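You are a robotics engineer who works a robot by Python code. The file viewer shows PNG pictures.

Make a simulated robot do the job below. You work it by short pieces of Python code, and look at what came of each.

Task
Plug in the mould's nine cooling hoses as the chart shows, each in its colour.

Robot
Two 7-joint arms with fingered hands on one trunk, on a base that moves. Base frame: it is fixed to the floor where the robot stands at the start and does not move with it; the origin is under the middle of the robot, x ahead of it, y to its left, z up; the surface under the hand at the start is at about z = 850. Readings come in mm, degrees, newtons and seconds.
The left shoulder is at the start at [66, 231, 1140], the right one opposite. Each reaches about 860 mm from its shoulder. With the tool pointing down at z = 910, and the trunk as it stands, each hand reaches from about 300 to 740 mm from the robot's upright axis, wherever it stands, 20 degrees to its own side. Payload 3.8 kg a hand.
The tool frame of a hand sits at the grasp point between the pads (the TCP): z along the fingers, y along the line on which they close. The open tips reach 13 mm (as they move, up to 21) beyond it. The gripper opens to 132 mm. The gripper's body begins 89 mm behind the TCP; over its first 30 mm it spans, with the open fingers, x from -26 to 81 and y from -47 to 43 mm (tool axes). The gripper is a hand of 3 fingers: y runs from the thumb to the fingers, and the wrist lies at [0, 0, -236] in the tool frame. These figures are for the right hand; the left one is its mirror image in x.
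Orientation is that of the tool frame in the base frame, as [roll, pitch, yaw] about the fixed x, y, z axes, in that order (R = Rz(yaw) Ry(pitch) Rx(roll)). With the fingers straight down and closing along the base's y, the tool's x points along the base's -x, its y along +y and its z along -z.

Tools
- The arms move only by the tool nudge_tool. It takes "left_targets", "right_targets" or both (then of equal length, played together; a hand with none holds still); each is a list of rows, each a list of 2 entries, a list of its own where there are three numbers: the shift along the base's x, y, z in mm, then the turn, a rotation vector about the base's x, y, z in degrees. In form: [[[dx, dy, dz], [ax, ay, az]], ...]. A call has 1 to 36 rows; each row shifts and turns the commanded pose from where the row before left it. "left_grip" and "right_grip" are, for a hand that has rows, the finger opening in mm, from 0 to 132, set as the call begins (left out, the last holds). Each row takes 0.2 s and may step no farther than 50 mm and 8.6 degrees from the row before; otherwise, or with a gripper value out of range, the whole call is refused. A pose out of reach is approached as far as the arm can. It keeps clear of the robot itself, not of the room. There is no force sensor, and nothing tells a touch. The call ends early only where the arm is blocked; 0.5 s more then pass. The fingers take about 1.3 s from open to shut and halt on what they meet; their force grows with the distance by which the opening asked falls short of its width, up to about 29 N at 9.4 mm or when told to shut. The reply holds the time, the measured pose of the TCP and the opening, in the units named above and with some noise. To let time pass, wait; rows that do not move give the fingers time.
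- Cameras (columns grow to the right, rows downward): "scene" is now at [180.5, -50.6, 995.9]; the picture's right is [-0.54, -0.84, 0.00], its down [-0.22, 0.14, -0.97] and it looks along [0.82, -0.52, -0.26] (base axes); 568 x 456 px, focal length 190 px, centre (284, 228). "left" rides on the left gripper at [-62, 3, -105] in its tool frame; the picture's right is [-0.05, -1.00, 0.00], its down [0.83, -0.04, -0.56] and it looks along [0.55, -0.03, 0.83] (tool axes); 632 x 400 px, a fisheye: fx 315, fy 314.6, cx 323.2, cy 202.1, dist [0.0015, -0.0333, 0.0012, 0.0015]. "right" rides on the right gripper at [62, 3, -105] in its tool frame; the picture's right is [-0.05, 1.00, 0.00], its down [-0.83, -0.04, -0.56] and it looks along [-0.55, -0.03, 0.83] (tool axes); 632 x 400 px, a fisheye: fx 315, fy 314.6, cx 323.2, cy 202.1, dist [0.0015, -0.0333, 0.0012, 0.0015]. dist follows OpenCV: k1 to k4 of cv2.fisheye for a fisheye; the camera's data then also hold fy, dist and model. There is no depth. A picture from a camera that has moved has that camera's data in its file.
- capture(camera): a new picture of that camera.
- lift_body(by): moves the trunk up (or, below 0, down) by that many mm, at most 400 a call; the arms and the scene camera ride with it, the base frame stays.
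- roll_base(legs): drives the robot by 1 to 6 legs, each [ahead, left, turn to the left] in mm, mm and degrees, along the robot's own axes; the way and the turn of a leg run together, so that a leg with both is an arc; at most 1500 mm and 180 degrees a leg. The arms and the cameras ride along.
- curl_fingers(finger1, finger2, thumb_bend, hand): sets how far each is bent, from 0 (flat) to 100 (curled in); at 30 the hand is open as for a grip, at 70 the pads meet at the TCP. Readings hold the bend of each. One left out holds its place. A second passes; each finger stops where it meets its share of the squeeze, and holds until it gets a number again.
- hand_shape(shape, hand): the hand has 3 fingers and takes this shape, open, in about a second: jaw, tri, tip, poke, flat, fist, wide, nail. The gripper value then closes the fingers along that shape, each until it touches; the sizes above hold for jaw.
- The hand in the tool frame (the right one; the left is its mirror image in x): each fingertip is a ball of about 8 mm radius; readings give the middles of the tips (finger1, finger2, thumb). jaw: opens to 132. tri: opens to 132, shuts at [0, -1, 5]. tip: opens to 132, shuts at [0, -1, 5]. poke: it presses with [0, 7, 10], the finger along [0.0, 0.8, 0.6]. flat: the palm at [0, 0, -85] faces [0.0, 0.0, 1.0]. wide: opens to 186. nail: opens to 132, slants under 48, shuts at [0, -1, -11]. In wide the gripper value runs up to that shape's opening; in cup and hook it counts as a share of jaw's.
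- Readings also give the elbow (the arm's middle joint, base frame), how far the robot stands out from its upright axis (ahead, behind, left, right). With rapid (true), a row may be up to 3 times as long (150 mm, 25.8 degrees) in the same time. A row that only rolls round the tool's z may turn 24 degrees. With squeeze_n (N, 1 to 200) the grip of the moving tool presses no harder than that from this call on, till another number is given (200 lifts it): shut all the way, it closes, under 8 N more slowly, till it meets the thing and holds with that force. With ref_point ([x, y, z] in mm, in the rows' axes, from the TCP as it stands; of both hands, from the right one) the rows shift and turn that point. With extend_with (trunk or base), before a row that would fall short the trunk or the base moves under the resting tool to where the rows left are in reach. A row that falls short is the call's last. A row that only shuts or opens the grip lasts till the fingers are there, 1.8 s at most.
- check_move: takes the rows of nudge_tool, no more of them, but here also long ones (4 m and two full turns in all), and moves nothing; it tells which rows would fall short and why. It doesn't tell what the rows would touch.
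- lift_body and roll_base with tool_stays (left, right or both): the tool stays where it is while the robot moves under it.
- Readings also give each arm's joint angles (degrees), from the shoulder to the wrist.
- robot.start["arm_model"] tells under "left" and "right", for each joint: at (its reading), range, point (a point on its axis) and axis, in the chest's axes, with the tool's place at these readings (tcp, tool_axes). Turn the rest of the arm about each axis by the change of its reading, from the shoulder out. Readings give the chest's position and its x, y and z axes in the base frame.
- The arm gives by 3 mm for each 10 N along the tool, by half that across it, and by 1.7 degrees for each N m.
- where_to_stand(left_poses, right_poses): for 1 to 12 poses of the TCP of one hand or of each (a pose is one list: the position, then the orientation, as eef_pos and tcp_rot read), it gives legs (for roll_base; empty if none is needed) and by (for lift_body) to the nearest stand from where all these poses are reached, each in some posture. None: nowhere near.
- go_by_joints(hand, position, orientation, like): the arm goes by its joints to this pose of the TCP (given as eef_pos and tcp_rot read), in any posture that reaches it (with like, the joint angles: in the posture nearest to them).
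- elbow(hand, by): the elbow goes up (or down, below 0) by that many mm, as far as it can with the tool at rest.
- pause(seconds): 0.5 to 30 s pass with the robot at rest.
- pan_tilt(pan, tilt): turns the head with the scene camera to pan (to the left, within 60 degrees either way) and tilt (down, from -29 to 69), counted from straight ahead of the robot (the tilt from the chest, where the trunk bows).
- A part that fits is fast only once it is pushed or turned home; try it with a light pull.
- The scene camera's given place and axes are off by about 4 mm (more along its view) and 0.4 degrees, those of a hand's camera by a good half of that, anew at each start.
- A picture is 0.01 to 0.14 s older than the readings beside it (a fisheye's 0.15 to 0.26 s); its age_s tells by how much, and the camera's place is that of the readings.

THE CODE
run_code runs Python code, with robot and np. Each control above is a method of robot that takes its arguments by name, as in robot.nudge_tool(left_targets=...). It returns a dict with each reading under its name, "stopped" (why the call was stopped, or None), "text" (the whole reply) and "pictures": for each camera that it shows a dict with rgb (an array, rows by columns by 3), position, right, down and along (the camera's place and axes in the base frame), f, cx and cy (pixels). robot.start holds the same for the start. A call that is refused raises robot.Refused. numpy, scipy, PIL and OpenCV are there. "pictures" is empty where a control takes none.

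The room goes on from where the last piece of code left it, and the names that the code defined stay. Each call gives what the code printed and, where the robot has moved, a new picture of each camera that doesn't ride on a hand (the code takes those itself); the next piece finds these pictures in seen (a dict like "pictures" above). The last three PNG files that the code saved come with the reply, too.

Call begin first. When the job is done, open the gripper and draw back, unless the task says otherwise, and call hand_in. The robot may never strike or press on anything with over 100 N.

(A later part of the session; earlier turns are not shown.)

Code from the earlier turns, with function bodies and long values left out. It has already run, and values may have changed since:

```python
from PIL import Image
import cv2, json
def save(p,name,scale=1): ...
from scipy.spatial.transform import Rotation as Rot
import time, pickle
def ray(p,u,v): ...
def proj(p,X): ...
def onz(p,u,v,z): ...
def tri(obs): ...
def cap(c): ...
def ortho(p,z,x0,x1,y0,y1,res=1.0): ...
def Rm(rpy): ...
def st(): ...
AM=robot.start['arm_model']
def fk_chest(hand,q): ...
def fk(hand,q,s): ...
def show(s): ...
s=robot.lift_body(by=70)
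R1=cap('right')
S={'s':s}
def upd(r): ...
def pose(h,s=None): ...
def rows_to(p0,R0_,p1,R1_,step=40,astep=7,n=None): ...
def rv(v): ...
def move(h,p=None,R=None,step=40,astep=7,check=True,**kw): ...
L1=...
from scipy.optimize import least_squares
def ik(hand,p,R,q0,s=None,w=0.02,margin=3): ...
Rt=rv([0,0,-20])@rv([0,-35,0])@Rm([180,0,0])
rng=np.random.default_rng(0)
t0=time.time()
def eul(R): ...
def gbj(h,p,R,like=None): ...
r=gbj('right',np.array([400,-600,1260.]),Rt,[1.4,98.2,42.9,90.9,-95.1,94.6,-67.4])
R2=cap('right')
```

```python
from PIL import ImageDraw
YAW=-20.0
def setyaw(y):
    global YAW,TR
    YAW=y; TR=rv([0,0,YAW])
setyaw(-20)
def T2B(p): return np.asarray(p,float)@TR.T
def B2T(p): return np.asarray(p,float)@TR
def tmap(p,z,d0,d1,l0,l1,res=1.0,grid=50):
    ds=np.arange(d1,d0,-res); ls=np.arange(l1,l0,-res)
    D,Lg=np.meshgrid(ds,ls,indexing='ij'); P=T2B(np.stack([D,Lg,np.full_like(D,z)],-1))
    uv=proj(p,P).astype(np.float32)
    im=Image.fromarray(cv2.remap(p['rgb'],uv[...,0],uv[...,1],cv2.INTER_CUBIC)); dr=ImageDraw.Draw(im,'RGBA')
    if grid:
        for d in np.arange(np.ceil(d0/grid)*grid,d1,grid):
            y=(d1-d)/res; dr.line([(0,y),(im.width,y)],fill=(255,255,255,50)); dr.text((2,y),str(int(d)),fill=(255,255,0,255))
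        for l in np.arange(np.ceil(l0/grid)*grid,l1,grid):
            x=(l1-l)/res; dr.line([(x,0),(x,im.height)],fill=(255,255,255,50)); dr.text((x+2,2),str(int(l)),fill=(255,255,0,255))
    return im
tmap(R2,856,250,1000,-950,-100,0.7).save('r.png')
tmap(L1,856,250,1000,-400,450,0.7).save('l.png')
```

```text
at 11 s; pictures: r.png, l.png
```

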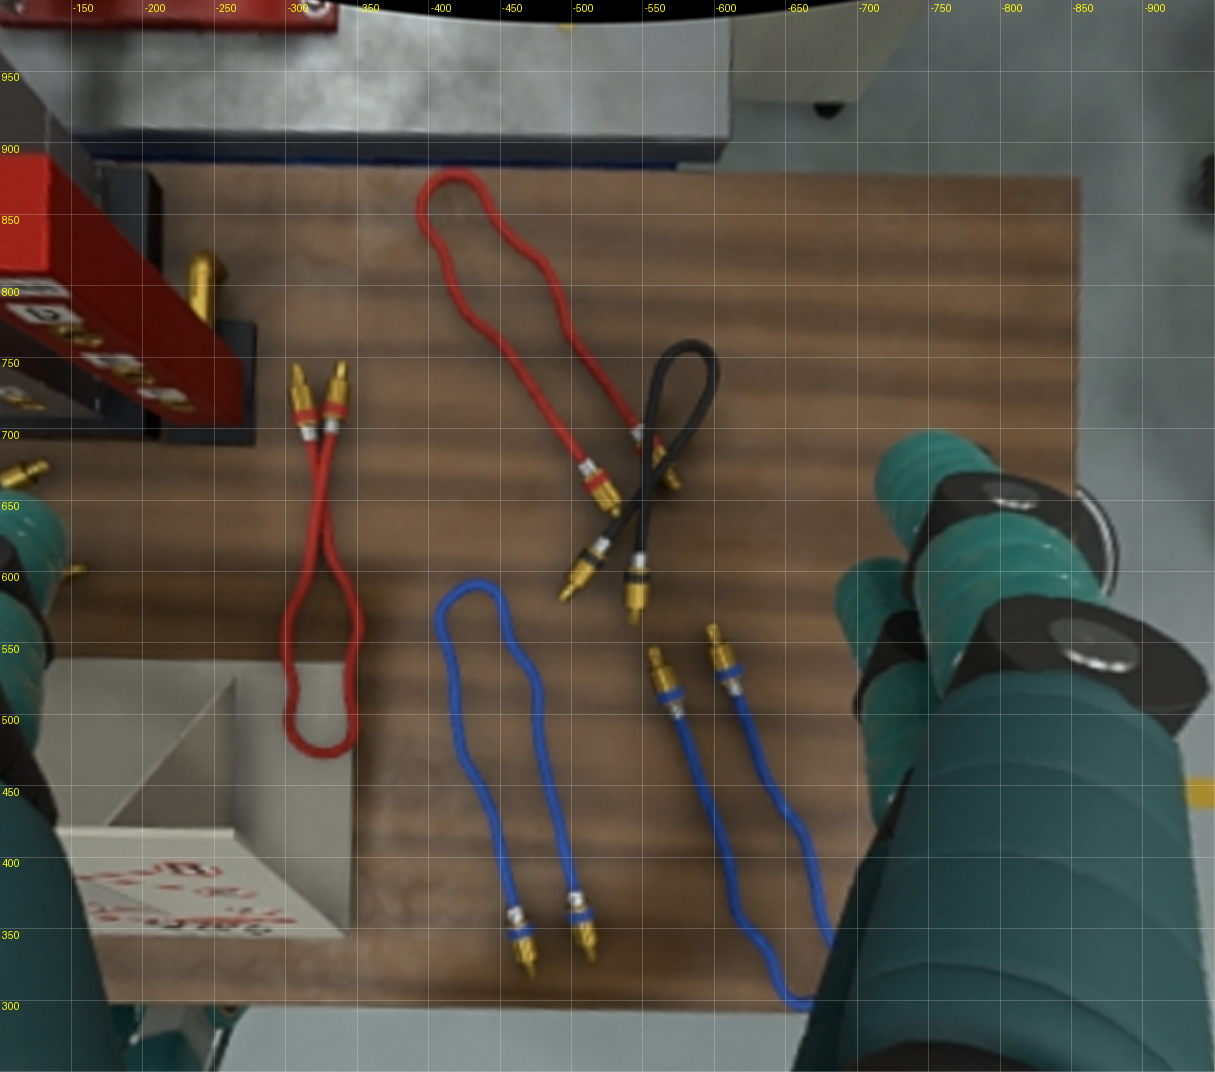

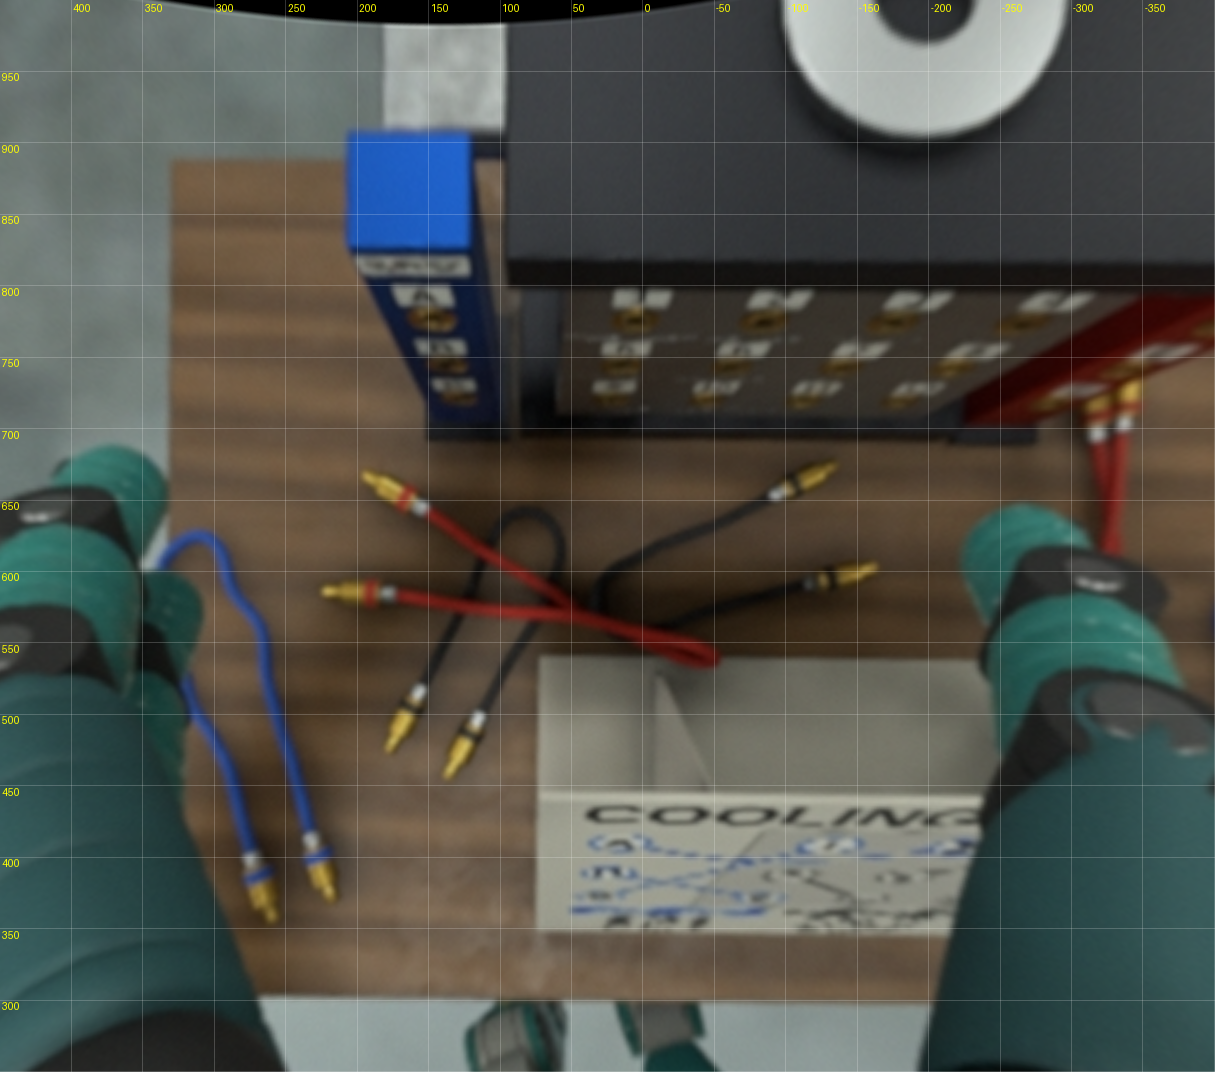

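```python
Z=[[[0,0,0],[0,0,0]]]
def grip(h,g,n=1,**kw):
    r=upd(robot.nudge_tool(**{h+'_targets':Z*n,h+'_grip':float(g)},**kw))
    return r
ims=[]
robot.pan_tilt(pan=-58,tilt=-25)
for sh in ['jaw','tri','tip','nail']:
    upd(robot.hand_shape(shape=sh,hand='right'))
    for g in [40,15]:
        r=grip('right',g); print(sh,g,r['right_opening'],r['right_fingertips'],r['right_bend'],r['time_s'])
    ims.append(cap('right')['rgb'])
Image.fromarray(np.vstack([np.hstack(ims[:2]),np.hstack(ims[2:])])).save('r.png')
upd(robot.hand_shape(shape='jaw',hand='right')); r=grip('right',15)
p=cap('scene'); save(p,'s.png',2.5)
```

```text
jaw 40 39.2 [[11.6, 26.1, 5.0], [-12.6, 26.3, 5.3], [0.2, -27.3, 3.8]] [60.0, 60.0, 58.0] 15.7
jaw 15 12.4 [[12.0, 12.8, 4.8], [-11.6, 13.3, 5.1], [-0.4, -14.0, 4.7]] [67.0, 67.0, 66.0] 17.0
tri 40 36.8 [[12.3, 25.1, 4.9], [-11.5, 26.6, 5.0], [0.4, -27.0, 4.1]] [59.0, 59.0, 59.0] 20.2
tri 15 13.7 [[11.8, 12.9, 5.0], [-11.7, 12.5, 4.9], [-0.4, -13.5, 2.7]] [67.0, 67.0, 66.0] 21.5
tip 40 37.2 [[12.6, 26.5, 4.8], [-12.1, 25.9, 5.6], [-0.3, -28.1, 3.3]] [59.0, 59.0, 58.0] 24.7
tip 15 13.5 [[11.2, 14.6, 5.0], [-12.0, 15.1, 5.3], [0.0, -15.1, 3.8]] [66.0, 66.0, 66.0] 26.2
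nail 40 39.7 [[12.2, 27.3, -11.6], [-12.7, 27.8, -10.9], [-0.4, -29.9, -12.4]] [63.0, 63.0, 44.0] 29.6
nail 15 14.2 [[12.2, 14.2, -12.0], [-12.2, 15.1, -11.0], [0.5, -16.7, -12.9]] [72.0, 72.0, 55.0] 31.1
at 35 s; pictures: scene, r.png, s.png
```

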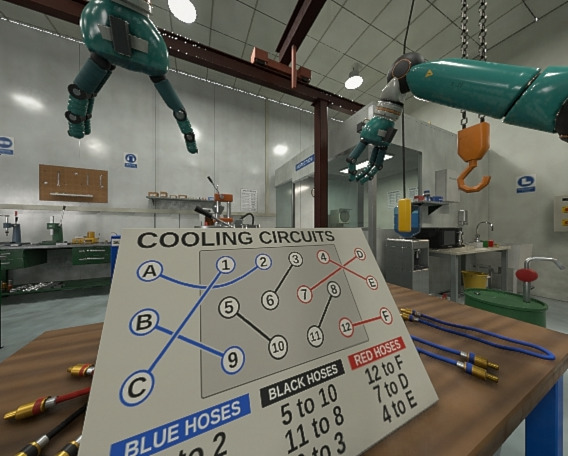

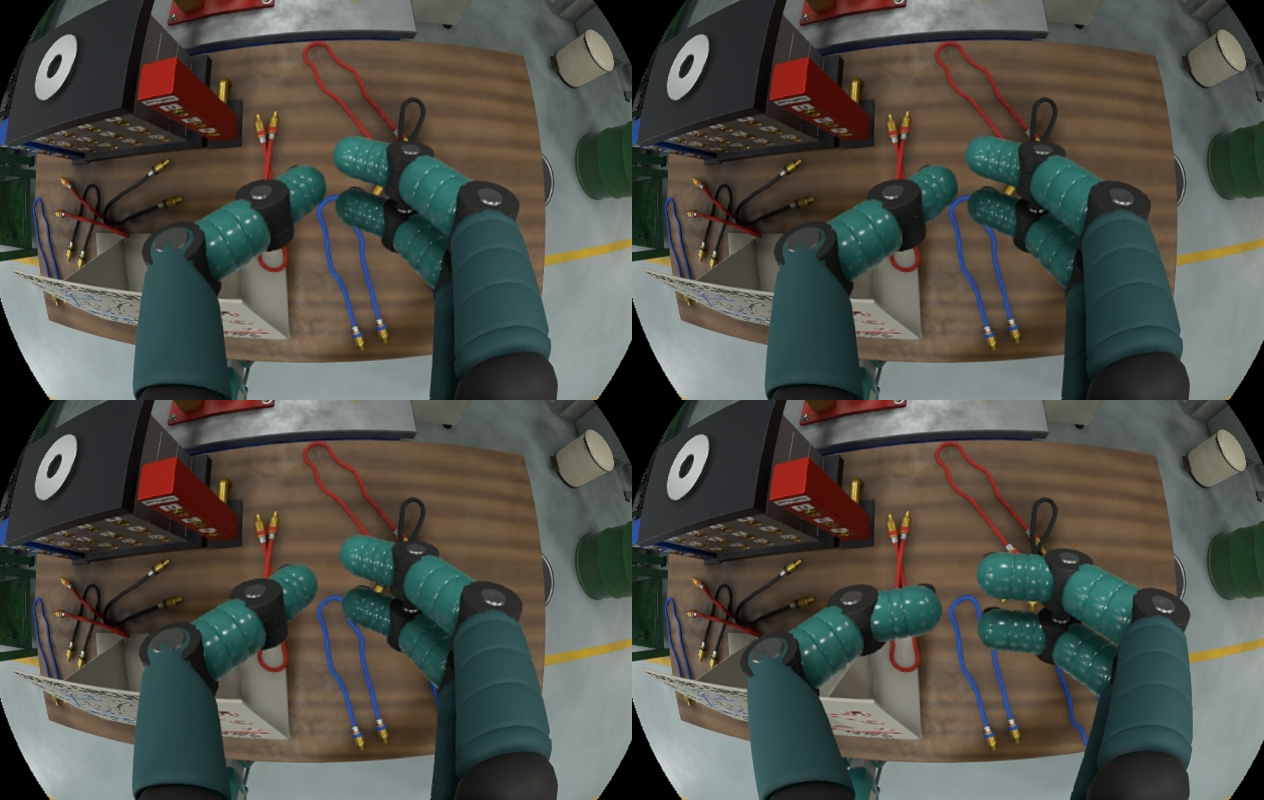

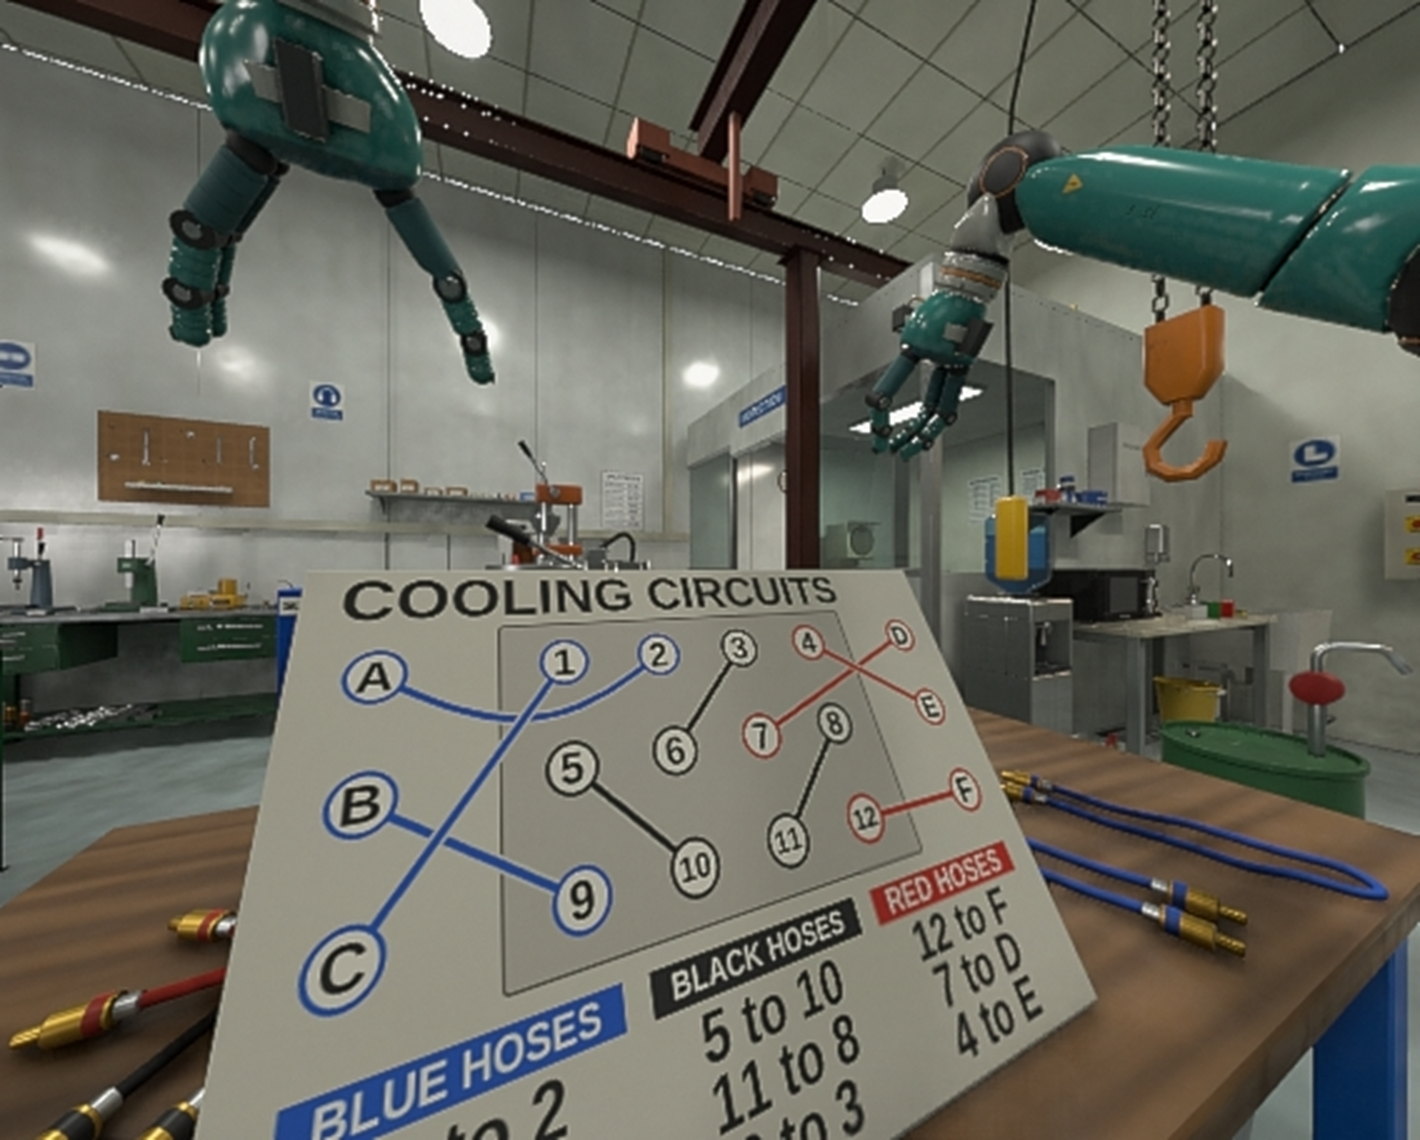

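```python
setyaw(-20.6)
print(p['position'],B2T(p['position']))
def tt(obs,sc=2):
    X,e=tri([(p,u/sc,v/sc) for p,u,v in obs]); return B2T(X),e
print('chart TR',tt([(R2,483,600),(R1,355,301),(L1,1235,535)]))
print('chart TL',tt([(R2,18,538),(L1,627,557)]))
print('chart BR',tt([(R2,577,676),(R1,513,23)]))
print('top plate FR',tt([(R2,247,215),(R1,527,586),(L1,1111,210)]))
print('top plate FL',tt([(R1,868,645),(L1,619,137)]))
print('red top FR',tt([(R2,350,187),(R1,452,563),(L1,1154,223)]))
print('red top FL',tt([(R2,278,201),(R1,510,573)]))
print('blue top FL',tt([(R1,914,645),(L1,500,128)]))
print(robot.where_to_stand(right_poses=[list(T2B([685,-60,915]))+eul(TR@rv([0,-15,0])@Rm([180,0,180]))])['text'])
```

```text
[ 171.8  -65.4 1116.1] [ 183.8   -0.8 1116.1]
chart TR (array([ 497.8, -338.9, 1116.8]), [3.2, 3.2, 1.8])
chart TL (array([ 496.9,   76.9, 1111. ]), [0.5, 0.9])
chart BR (array([ 349.6, -338.3,  854.9]), [0.7, 0.7])
top plate FR (array([ 696. , -201.7, 1109. ]), [2.4, 1.6, 0.6])
top plate FL (array([ 693. ,   89.7, 1111.5]), [1.3, 2.3])
red top FR (array([ 705.3, -261.5, 1096.3]), [3.0, 2.7, 0.7])
red top FL (array([ 704.9, -214.7, 1094.6]), [0.8, 0.7])
blue top FL (array([ 701.8,  150.9, 1099.9]), [0.7, 1.2])
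legs: [[75.0, 0.0, 0.0]]
by: 0.0
at 35 s; pictures: scene
```

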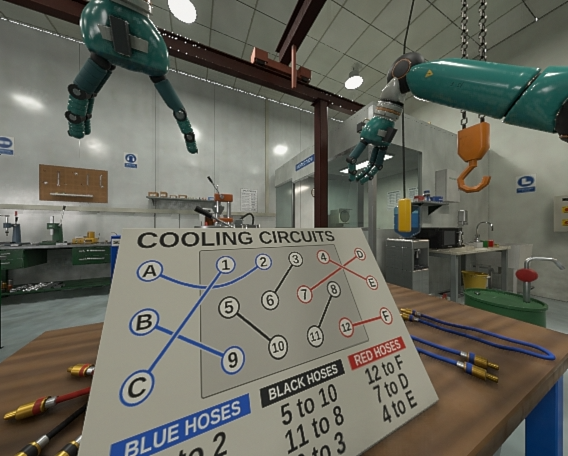

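```python
r=grip('right',100)
r=move('right',[150,-720,1180],rv([-10,0,0]).T@Rm([180,0,-90]))
if r:
    R3=cap('right'); save(R3,'r.png',2); print(r['stands out'],R3['position'],R3['along'])
```

```text
NOT MOVED right hand would fall short: row 10, 11, 12 (row 10: joint 1, 6 at its end (1 is at the shoulder); short by 19.0 mm and 5.0 degrees; another posture of the arm reaches the last pose; with extend_with the robot looks for a place from which the rows are in reach)
right fingertips at the last pose, as now bent (base frame): [[94.0, -731.0, 1172.0], [94.0, -708.0, 1177.0], [211.0, -719.0, 1176.0]]
at 36 s; pictures: scene
```

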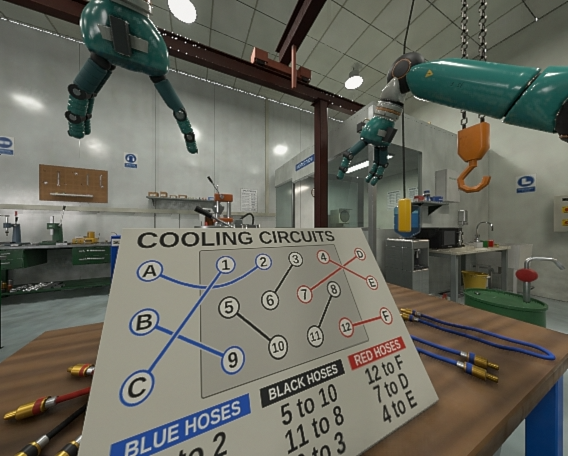

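```python
r=move('right',[150,-680,1100],Rm([180,0,-90]))
if r:
    R3=cap('right'); save(R3,'r.png',2); print(r['stands out'],R3['position'],R3['along'])
```

```text
right at [ 152.7 -681.  1097.8] err [ 2.7 -1.  -2.2] ang 0.2 q [-46.1, 81.6, 74.9, 86.8, -90.3, 115.2, -21.3] open 96.6
[608.0, 280.0, 303.0, 768.0] [ 150.  -743.4 1201.5] [ 0.   0.6 -0.8]
at 39 s; pictures: scene, r.png
```

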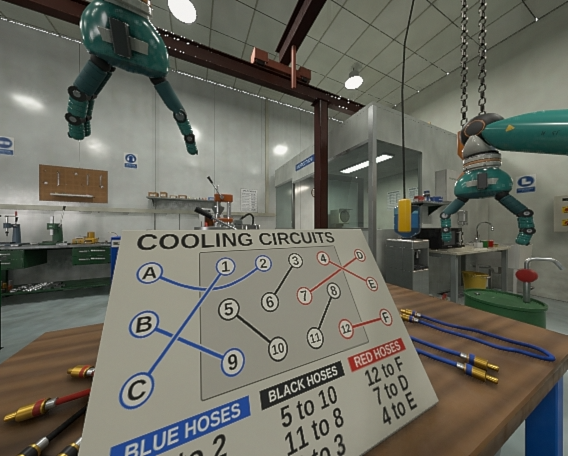

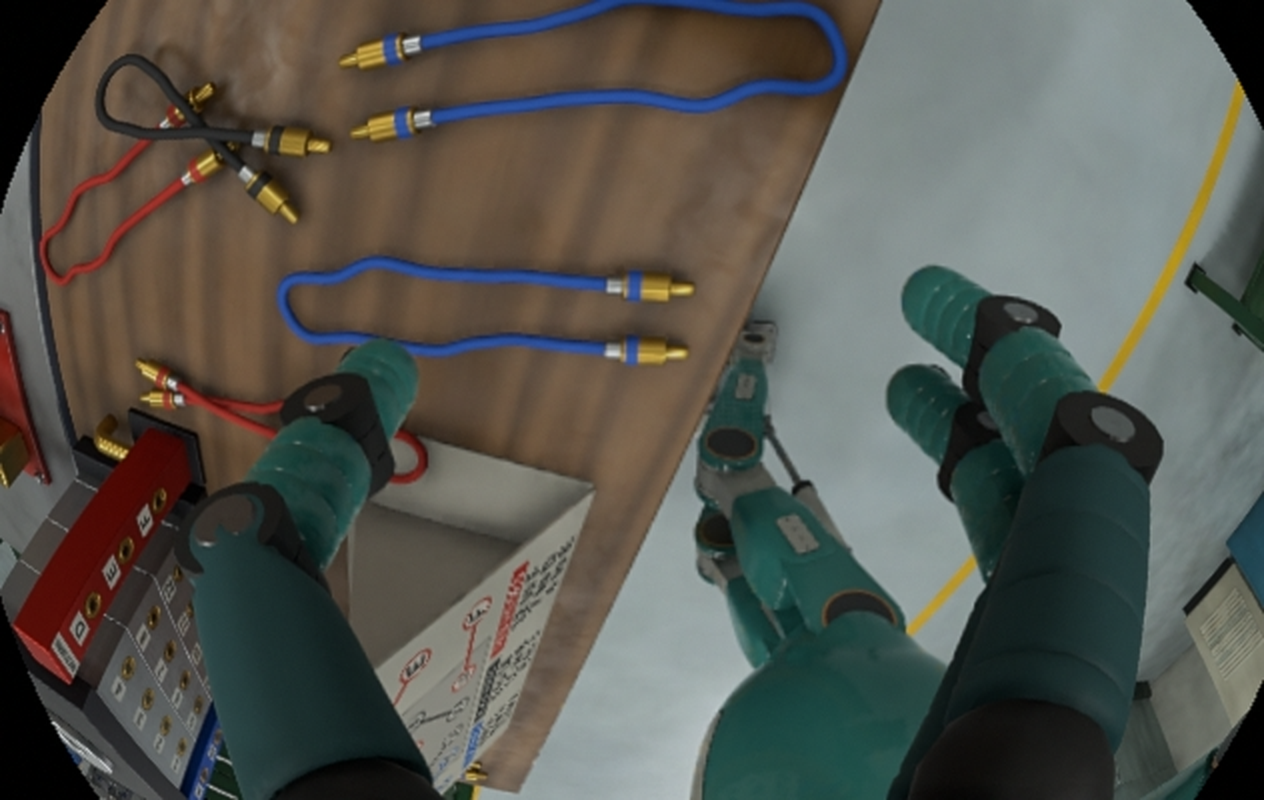

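```python
def Rins(h,phi=15,yaw=0,roll=0):
    # camera on the hose side; fingers lean by phi toward the plug's tip; yaw relative to the mould normal
    return TR@rv([0,0,yaw])@rv([roll,0,0])@rv([0,-phi,0])@Rm([180,0,180 if h=='right' else 0])
def fake(d,l,hd=0,top=True):
    Rb=TR@rv([0,0,hd]); o=T2B([d,l,0])
    c=np.array([-16.1,0,1183.9]) if top else np.array([29.1,0,1113.5]); pit=7.05 if top else 22.2
    return {'chest position':o+Rb@c,'chest axes':(Rb@rv([0,pit,0])).T}
def segbox(a,b,lo,hi):
    t=np.linspace(0,1,25)[:,None]; P=a+(b-a)*t
    return np.linalg.norm(np.maximum(np.maximum(lo-P,P-hi),0),axis=1).min()
def chartdist(P):
    # chart: slanted plate from (347,852) to (497,1114), ribs behind it
    P=np.atleast_2d(P); a=np.array([347,852.]); b=np.array([497,1114.]); q=P[:,[0,2]]
    t=np.clip((q-a)@(b-a)/((b-a)@(b-a)),0,1); dd=np.linalg.norm(q-(a+t[:,None]*(b-a)),axis=1)
    dl=np.maximum(np.maximum(-340-P[:,1],P[:,1]-78),0)
    return np.hypot(dd,dl)
def armclear(h,q,s):
    p,T,pts,_=fk(h,q,s); e=B2T(pts[3]); w=B2T(pts[5]); sh=B2T(pts[1]); t=np.linspace(0,1,25)[:,None]
    return min(chartdist(e+(w-e)*t).min(),chartdist(sh+(e-sh)*t).min()),e
for bl in [0,100,200]:
  for l in [125,-60,-245]:
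    s=fake(110,bl)
    for q0 in [[0,100,45,85,-90,80,120],[60,110,0,70,-40,60,140]]:
        q,e,a=ik('right',T2B([680,l,915]),Rins('right'),q0,s,w=0.01); c,el=armclear('right',q,s)
        print(bl,l,q,round(e,1),round(a,1),'clear',round(c),'elbow',el)
```

```text
0 125 [-63.  144.   69.6 121.5 -98.1  27.4 168.6] 275.7 32.4 clear 102 elbow [ 311.2 -444.2 1324.9]
0 125 [  96.7    0.1  -74.3   38.2 -106.    77.3  148.7] 0.0 0.0 clear 46 elbow [ 431.6 -106.9 1169.1]
0 -60 [-63.  144.   63.1 114.1 -93.5  32.  157.7] 160.1 21.9 clear 74 elbow [ 311.3 -445.9 1322.1]
0 -60 [  83.2   33.4  -68.4   78.7 -111.5   82.3  152. ] 0.0 0.0 clear 34 elbow [ 449.  -306.2 1150.4]
0 -245 [-63.  144.   54.  101.5 -82.8  34.9 138.5] 76.3 11.5 clear 62 elbow [ 310.9 -448.6 1318.3]
0 -245 [  70.7   56.   -58.7   88.2 -109.4   80.2  135.8] 0.0 0.0 clear 30 elbow [ 387.6 -434.8 1144. ]
100 125 [-63.  144.   66.3 118.  -96.1  29.9 163.4] 209.9 26.9 clear 87 elbow [ 311.3 -345.  1323.5]
100 125 [  89.2   20.5  -72.1   66.3 -109.9   80.8  154.4] 0.0 0.0 clear 42 elbow [ 457.6 -126.4 1159.6]
100 -60 [-63.  144.   58.7 108.2 -89.   34.  148.9] 110.1 16.1 clear 63 elbow [ 311.2 -347.2 1320.2]
100 -60 [  76.3   46.5  -63.2   86.5 -111.3   82.   144.8] 0.0 0.0 clear 30 elbow [ 420.2 -283.6 1143.9]
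100 -245 [  50.3   48.8  -20.6   83.7 -127.1   96.3  113.1] 0.0 0.0 clear 4 elbow [ 349.1 -340.  1055.6]
100 -245 [  65.    64.9  -54.2   84.5 -105.4   76.9  122.6] 0.0 0.0 clear 32 elbow [ 350.2 -376.4 1149.2]
200 125 [-63.  144.   62.5 113.3 -93.   32.4 156.5] 152.0 21.1 clear 72 elbow [ 311.3 -246.  1321.8]
200 125 [  82.1   35.5  -67.6   80.3 -111.6   82.4  151.2] 0.0 0.0 clear 33 elbow [ 445.7 -118.9 1149. ]
200 -60 [-63.  144.   53.1 100.2 -81.3  34.9 136.4] 71.2 10.8 clear 63 elbow [ 310.8 -248.9 1317.9]
200 -60 [  69.8   57.5  -58.    88.  -108.9   79.7  134. ] 0.0 0.0 clear 30 elbow [ 381.7 -242.3 1144.5]
200 -245 [  49.9   59.2  -23.2   73.8 -117.6   87.9  101.7] 0.0 0.0 clear 7 elbow [ 326.5 -279.5 1090.3]
200 -245 [ 62.   70.7 -52.7  74.5 -99.1  73.1 106.7] 0.0 0.0 clear 36 elbow [ 325.  -298.5 1159. ]
at 39 s; pictures: none, as the robot has not moved
```

```python
def rodr(a,t):
    K=np.array([[0,-a[2],a[1]],[a[2],0,-a[0]],[-a[1],a[0],0]]); return np.eye(3)+np.sin(t)*K+(1-np.cos(t))*K@K
_AM={h:dict(ax=[np.array(a)/np.linalg.norm(a) for a in AM[h]['axis']],pt=np.array(AM[h]['point']),at=np.array(AM[h]['at']),tcp=np.array(AM[h]['tcp']),T=Rot.from_matrix(np.array(AM[h]['tool_axes']).T).as_matrix()) for h in AM}
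def fk_chest(hand,q):
    m=_AM[hand]; Rr=np.eye(3); t=np.zeros(3); pts=np.zeros((7,3)); axs=np.zeros((7,3)); dq=np.radians(np.asarray(q)-m['at'])
    for i in range(7):
        a=m['ax'][i]; p=m['pt'][i]; pts[i]=Rr@p+t; axs[i]=Rr@a
        Ri=rodr(a,dq[i]); t=Rr@(p-Ri@p)+t; Rr=Rr@Ri
    return Rr@m['tcp']+t,Rr@m['T'],pts,axs
def ik2(hand,p,R,q0,s=None,ez=None,margin=3,wz=0.02,w=0.003):
    s=s or S['s']; rg=np.array(AM[hand]['range']); lo=rg[:,0]+margin; hi=rg[:,1]-margin
    q0=np.array(q0,float); qs=np.clip(q0,lo+1e-3,hi-1e-3); k=np.pi/180
    def f(q):
        P,T,pts,_=fk(hand,q,s)
        return np.r_[P-p,Rot.from_matrix(T@R.T).as_rotvec(degrees=True)*4,w*(q-q0),0 if ez is None else wz*(pts[3,2]-ez)]
    def J(q):
        P,T,pts,ax=fk(hand,q,s)
        je=np.cross(ax,pts[3]-pts)[:,2]*k; je[3:]=0
        return np.vstack([np.cross(ax,P-pts).T*k,ax.T*4,w*np.eye(7),(0 if ez is None else wz)*je[None]])
    o=least_squares(f,qs,jac=J,bounds=(lo,hi),max_nfev=80)
    return o.x,np.linalg.norm(o.fun[:3]),np.linalg.norm(o.fun[3:6])/4
for bd in [110,160]:
 for bl in [0,100,200]:
  for l in [125,-60,-245]:
    s=fake(bd,bl)
    q,e,a=ik2('right',T2B([680,l,915]),Rins('right'),[110,60,-70,70,-60,60,140],s,ez=1400); c,el=armclear('right',q,s)
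    print(bd,bl,l,q,round(e,1),round(a,1),'clear',round(c),'elbow',el)
```

```text
110 0 125 [ 119.6   -7.8 -144.    37.9  -23.7   53.6  136.7] 0.1 0.0 clear 78 elbow [ 400.9  -53.1 1245.2]
110 0 -60 [ 126.4   19.6 -144.    78.   -38.7   32.5  137. ] 0.0 0.0 clear 107 elbow [ 425.9 -178.5 1338.7]
110 0 -245 [ 121.6   46.2 -144.    87.6  -55.    31.   128.1] 0.0 0.0 clear 106 elbow [ 413.1 -329.4 1343.3]
110 100 125 [ 126.3    7.2 -144.    65.6  -29.    38.4  136.6] 0.0 0.0 clear 101 elbow [ 416.5  -14.3 1314. ]
110 100 -60 [ 124.2   34.3 -144.    85.8  -50.1   30.3  135.1] 0.0 0.0 clear 109 elbow [ 425.7 -162.1 1347.6]
110 100 -245 [ 117.9   57.8 -144.    84.1  -53.1   33.2  112.9] 0.0 0.0 clear 100 elbow [ 389.7 -292.5 1329.6]
110 200 125 [ 126.2   21.8 -144.    79.6  -40.6   31.9  137. ] 0.0 0.0 clear 109 elbow [ 426.8    9.2 1341.3]
110 200 -60 [ 121.1   48.1 -144.    87.5  -55.3   31.2  126.3] 0.0 0.0 clear 105 elbow [ 409.9 -140.2 1341.7]
110 200 -245 [ 112.8   65.2 -144.    74.1  -43.6   37.1   92.3] 0.0 0.0 clear 92 elbow [ 370.2 -232.5 1309.1]
160 0 125 [ 130.9   -6.5 -144.    59.4  -20.9   42.1  142.7] 0.1 0.0 clear 101 elbow [ 429.5  -43.7 1302.1]
160 0 -60 [ 131.7   21.1 -144.    91.9  -48.2   26.4  150. ] 0.0 0.0 clear 117 elbow [ 461.2 -178.8 1368. ]
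160 0 -245 [ 125.    51.6 -144.   101.1  -71.5   29.1  144.2] 0.0 0.0 clear 113 elbow [ 444.3 -352.7 1361. ]
160 100 125 [ 133.3    7.7 -144.    80.6  -31.8   30.4  144.7] 0.0 0.0 clear 114 elbow [ 447.1   -6.8 1349.7]
160 100 -60 [ 128.2   37.8 -144.    99.4  -65.2   26.8  151.7] 0.0 0.0 clear 117 elbow [ 462.  -175.3 1370.4]
160 100 -245 [ 121.3   65.2 -144.    97.7  -69.5   31.9  126.9] 0.0 0.0 clear 106 elbow [ 410.5 -322.6 1343.4]
160 200 125 [ 131.2   23.5 -144.    93.4  -51.2   26.2  150.8] 0.0 0.0 clear 120 elbow [ 462.7    7.2 1369.5]
160 200 -60 [ 124.4   53.9 -144.   101.   -71.8   29.5  142.1] 0.0 0.0 clear 112 elbow [ 439.8 -164.9 1358.7]
160 200 -245 [ 117.1   74.2 -144.    88.3  -59.2   34.8  103.9] 0.0 0.0 clear 97 elbow [ 381.1 -264.2 1323.7]
at 39 s; pictures: none, as the robot has not moved
```

```python
P=T2B([470,-600,1230]); Rt=Rins('right',30)
q,e,a=ik2('right',P,Rt,[100,100,-70,70,-40,60,100],ez=1450); print(q,e,a,B2T(fk('right',q,S['s'])[2][3]))
r=move('right',T2B([420,-620,1180]),rv([0,-20,0])@Rm([180,0,-90]))
```

```text
[ 50.6 144.  -64.8  78.5 -37.6  66.4  65.9] 0.03037794977132984 0.0074713345030634525 [  86.4 -468.2 1394.5]
right at [ 173.7 -727.6 1178.7] err [-1.3  0.5 -1.3] ang 0.1 q [-45.2, 84.9, 88.5, 70.3, -89.0, 111.5, -31.7] open 96.6
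at 40 s; pictures: scene
```

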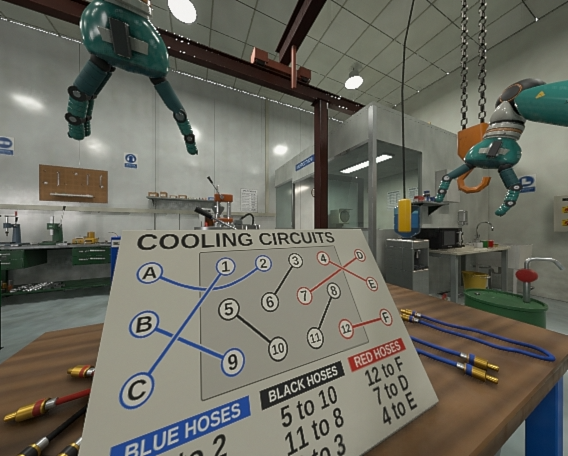

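```python
r=gbj('right',P,Rt,q)
R4=cap('right'); save(R4,'r.png',2)
```

```text
right stopped None at [ 229.5 -727.  1229.7] err [ 0.7  0.  -0.3] ang 0.4 q [52.7, 143.5, -64.8, 78.3, -39.7, 67.1, 67.1] elbow [-84.3, -468.7, 1392.4]
at 45 s; pictures: scene, r.png
```

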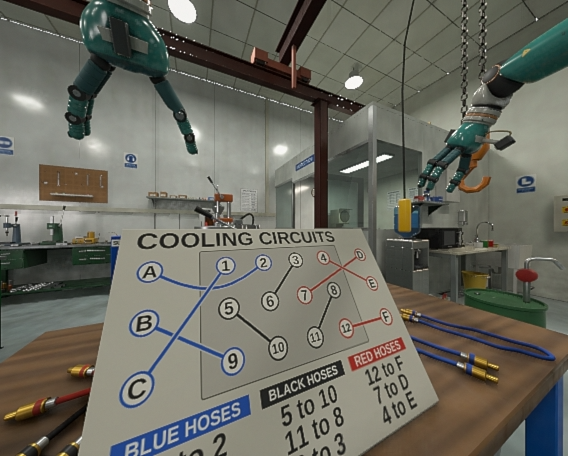

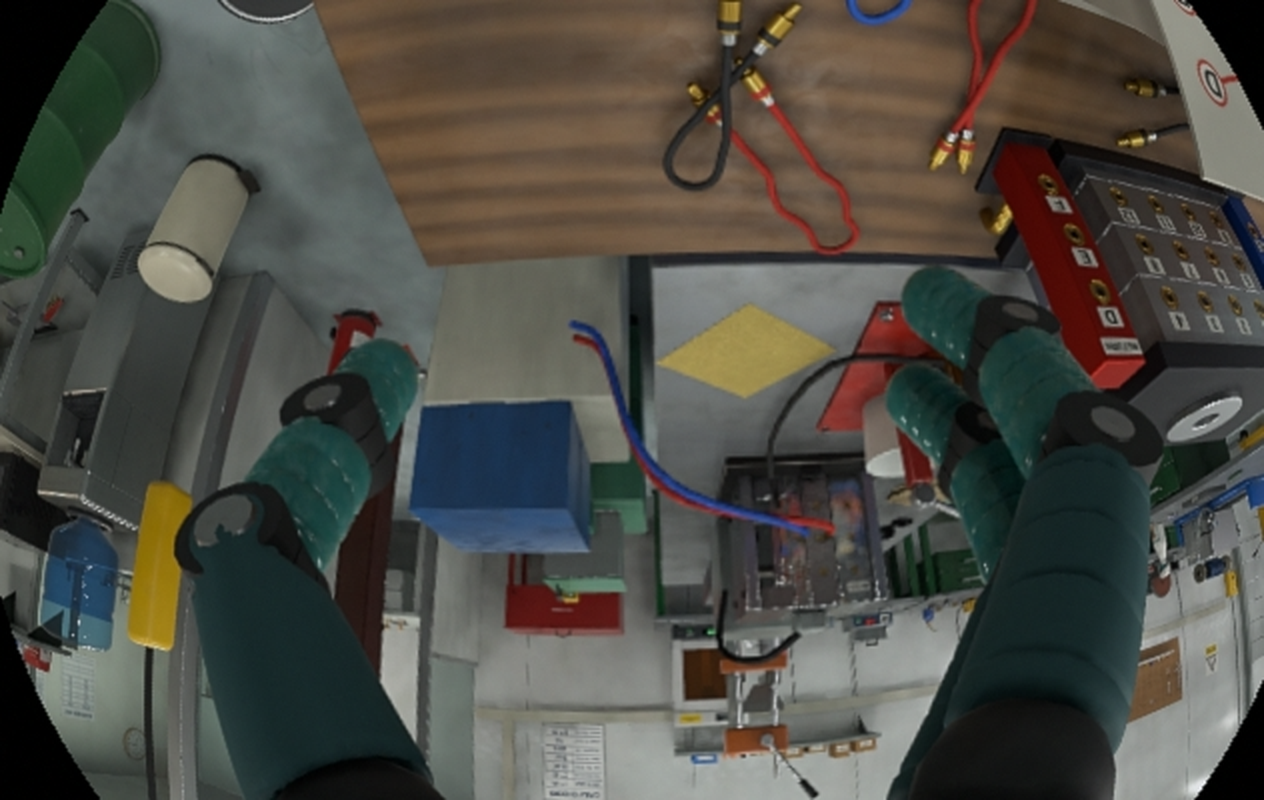

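```python
r=upd(robot.roll_base(legs=[[0,0,-20.5],[120,0,0]])); show(r)
def baseT(s=None):
    s=s or S['s']; b=s['robot x, y, heading']; t=B2T([b[0],b[1],0]); return np.array([t[0],t[1],b[2]-YAW])
def stat():
    s=S['s']; print('t',s['time_s'],'base',baseT(),'chest',B2T(s['chest position']))
    for h in ['left','right']:
        print(' ',h,B2T(s[h+'_eef_pos']),'q',s[h+'_joint angles'],'elbow',B2T(s[h+'_elbow']),'open',s[h+'_opening'],'clear',round(armclear(h,s[h+'_joint angles'],s)[0]))
stat()
robot.pan_tilt(pan=0,tilt=10)
```

```text
stopped None; time_s 47.9; left_eef_pos [585.3, -361.5, 1265.8]; left_tcp_rot [180.0, 35.6, 138.9]; left_opening 131.6; left_joint angles [134.1, 23.0, -89.1, 58.2, -75.4, 71.6, -44.5]; left_elbow [427.1, 18.2, 1399.0]; right_eef_pos [66.4, -801.3, 1230.0]; right_tcp_rot [-179.9, 30.1, 138.4]; right_opening 96.6; right_joint angles [52.7, 143.6, -64.9, 78.4, -39.7, 67.1, 67.0]; right_elbow [-137.0, -451.6, 1388.8]; trunk travel left (down, up) [-482.0, -1.0]; robot x, y, heading [108.1, -45.2, -20.8]; chest position [93.6, -34.9, 1183.8]; chest axes [[0.9281, -0.3534, -0.1172], [0.3559, 0.9345, 0.0], [0.1095, -0.0417, 0.9931]]; 
t 47.9 base [117.1  -4.3  -0.2] chest [  99.9    0.3 1183.8]
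  left [ 675.1 -132.5 1265.8] q [134.1, 23.0, -89.1, 58.2, -75.4, 71.6, -44.5] elbow [ 393.4  167.3 1399. ] open 131.6 clear 309
  right [ 344.1 -726.7 1230. ] q [52.7, 143.6, -64.9, 78.4, -39.7, 67.1, 67.0] elbow [  30.7 -470.9 1388.8] open 96.6 clear 350
at 49 s; pictures: scene
```

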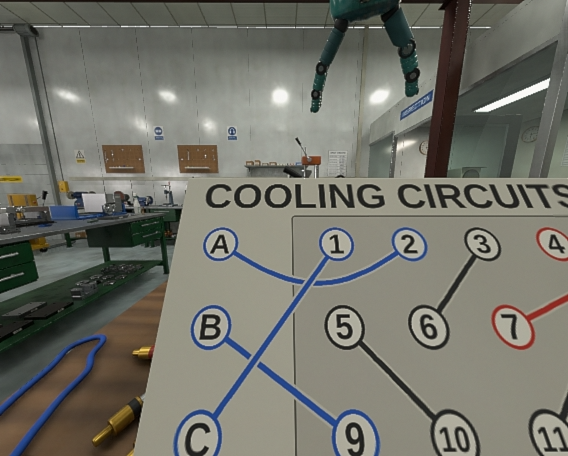

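```python
def mvT(h,p=None,R=None,**kw):
    r=move(h,None if p is None else T2B(p),R,**kw)
    if r is not None:
        s=S['s']; print('   T',B2T(s[h+'_eef_pos']),'elbow',B2T(s[h+'_elbow']),'clear',round(armclear(h,s[h+'_joint angles'],s)[0]),'chest z',s['chest position'][2])
    return r
def sv(p,name,scale=2,flip=True):
    im=Image.fromarray(p['rgb'][::-1,::-1] if flip else p['rgb']).resize((int(p['rgb'].shape[1]*scale),int(p['rgb'].shape[0]*scale)),Image.LANCZOS); im.save(name)
mvT('left',[620,330,1240])
P=T2B([620,330,1220]); Rt=Rins('left',30)
q,e,a=ik2('left',P,Rt,[110,70,-100,70,-40,60,-120],ez=1450); print(q,e,a,B2T(fk('left',q,S['s'])[2][3]))
q2,e,a=ik2('left',P,Rt,[110,70,-100,70,-40,60,120],ez=1450); print(q2,e,a,B2T(fk('left',q2,S['s'])[2][3]))
mvT('right',[600,-450,1200],Rins('right',20))
```

```text
left at [ 700.1   93.  1240. ] err [3.6 2.2 0. ] ang 0.1 q [119.4, 94.8, -86.9, 100.8, -71.7, 70.9, -77.1] open 131.6
   T [ 622.6  333.4 1240. ] elbow [ 241.   515.4 1337.8] clear 389 chest z 1184.7
[ 159.1   76.  -144.   129.  -114.    54.9 -169. ] 64.14243191161259 26.856598136321665 [ 244.5  437.1 1441.1]
[ 161.6   80.1 -144.   102.2  -65.3   58.9  123.8] 0.004666937710357414 0.0011912132820249438 [ 229.4  453.  1432.6]
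right at [ 404.2 -633.1 1205.6] err [ 0.9 -0.8  5.6] ang 0.2 q [-19.1, 138.7, 24.7, 78.3, -45.9, 70.3, 94.7] open 96.6
   T [ 601.1 -450.4 1205.6] elbow [ 221.9 -455.1 1404.4] clear 331 chest z 1185.3
at 55 s; pictures: scene
```

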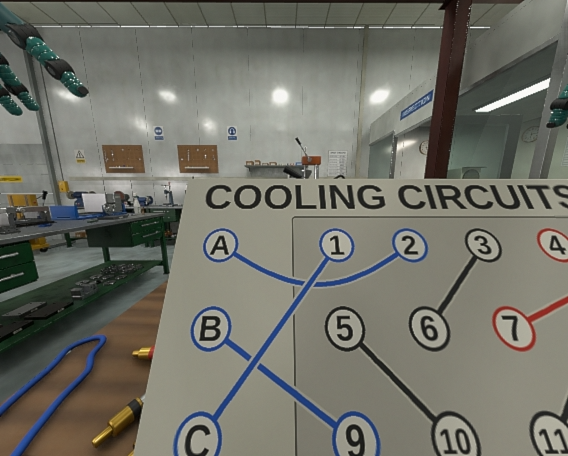

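```python
r=upd(robot.pause(seconds=1)); stat()
r=gbj('left',P,Rt,q2)
P=T2B([620,-220,1210]); Rt=Rins('right',10)
q,e,a=ik2('right',P,Rt,[120,60,-110,70,-40,60,120],ez=1500,wz=0.005); print(q,e,a,B2T(fk('right',q,S['s'])[2][3]))
r=gbj('right',P,Rt,q); stat()
R5=cap('right'); sv(R5,'r.png')
```

```text
t 56.5 base [117.3  -4.3  -0.2] chest [  99.4    0.2 1185.3]
  left [ 622.7  333.5 1240. ] q [123.8, 95.0, -91.7, 100.9, -71.0, 70.0, -77.4] elbow [ 238.4  513.1 1343.4] open 131.6 clear 390
  right [ 601.1 -450.8 1205.1] q [-19.0, 138.6, 24.6, 78.5, -46.0, 70.1, 94.7] elbow [ 222.8 -449.9 1405.4] open 96.6 clear 331
left stopped None at [ 695.    91.7 1223.9] err [-1.5  0.9  3.9] ang 0.1 q [156.3, 83.3, -135.0, 102.4, -69.3, 63.6, 125.8] elbow [383.4, 357.0, 1415.4]
[ 153.6   52.5 -144.    83.8  -34.    69.5  115.2] 0.00017798969597431234 4.302565976146989e-05 [ 301.9 -327.6 1476.2]
right stopped None at [ 502.3 -423.7 1210.4] err [-0.7  0.4  0.4] ang 0.3 q [147.7, 58.1, -130.9, 83.9, -44.4, 75.2, 121.7] elbow [167.8, -444.7, 1457.2]
t 68.2 base [117.3  -4.3  -0.2] chest [  99.3   -0.1 1184.9]
  left [ 618.6  330.2 1223.8] q [158.5, 82.3, -138.3, 102.5, -68.2, 61.9, 125.4] elbow [ 231.   461.7 1423. ] open 131.6 clear 400
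  right [ 619.3 -219.9 1210.4] q [147.7, 58.1, -130.9, 83.9, -44.4, 75.2, 121.7] elbow [ 313.5 -357.2 1457.2] open 96.6 clear 334
at 68 s; pictures: scene, r.png
```

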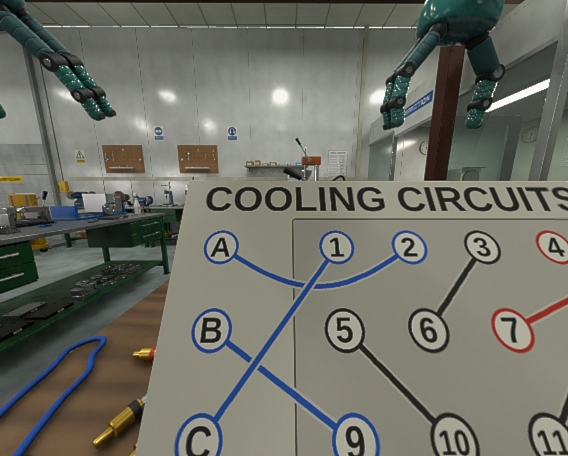

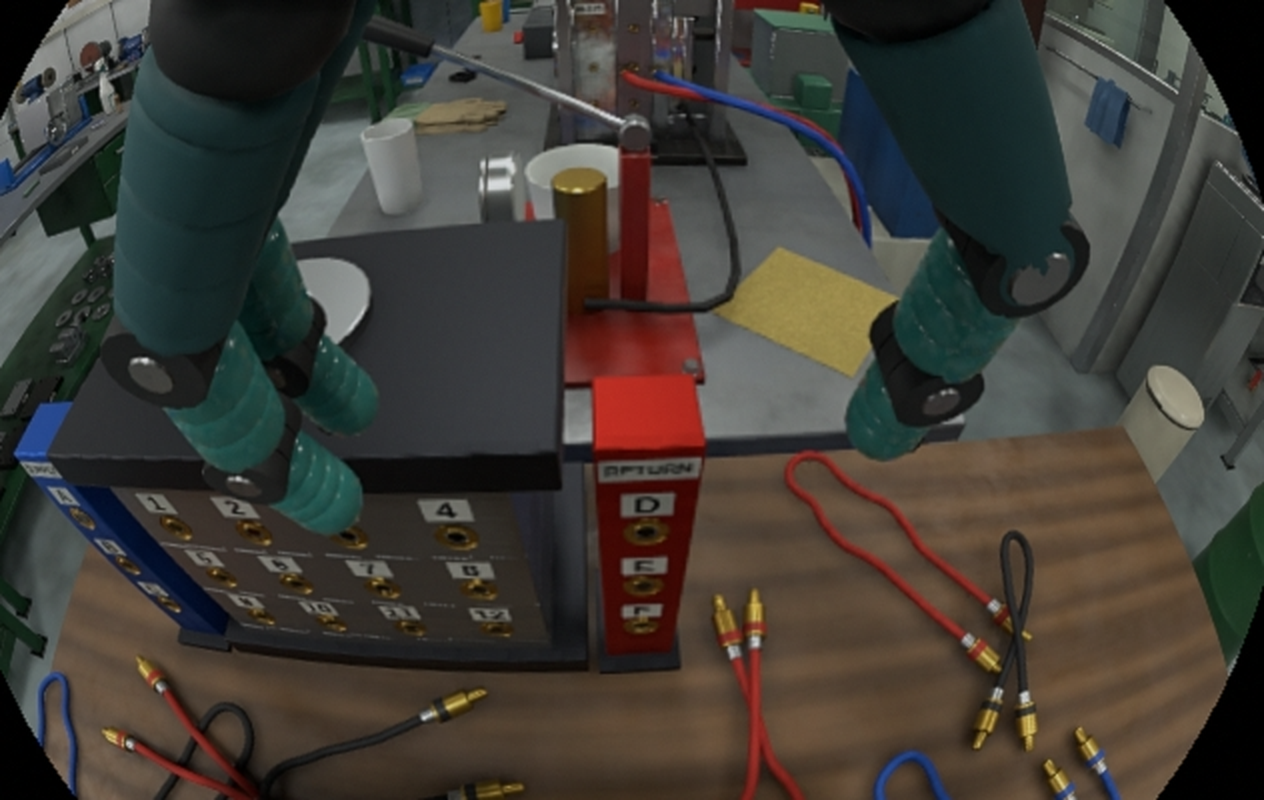

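```python
grip('right',132)
V=[]
for pt in [[640,-200,1080],[640,-200,1000],[640,-70,1040]]:
    r=mvT('right',pt,Rins('right',12)); V.append(cap('right'))
for i in range(3): sv(V[i],'v%d.png'%i)
```

```text
right at [ 526.1 -414.9 1079.4] err [-2.6 -2.5 -0.6] ang 0.5 q [134.6, 58.6, -125.8, 95.5, -59.8, 59.2, 135.6] open 131.9
   T [ 638.4 -203.3 1079.4] elbow [ 359.8 -371.7 1404.5] clear 217 chest z 1183.8
right at [ 529.2 -410.  1000.1] err [0.5 2.4 0.1] ang 0.3 q [127.7, 55.4, -128.0, 98.3, -65.8, 49.4, 140.7] open 131.9
   T [ 639.6 -197.6 1000.1] elbow [ 385.4 -363.7 1377.6] clear 151 chest z 1183.8
right at [ 579.3 -287.5 1039.6] err [ 4.9  3.2 -0.4] ang 0.2 q [130.5, 39.3, -120.0, 88.4, -58.9, 56.2, 148.3] open 131.9
   T [ 643.4  -65.3 1039.6] elbow [ 407.9 -273.6 1386.4] clear 185 chest z 1183.8
at 73 s; pictures: scene, v0.png, v1.png, v2.png
```

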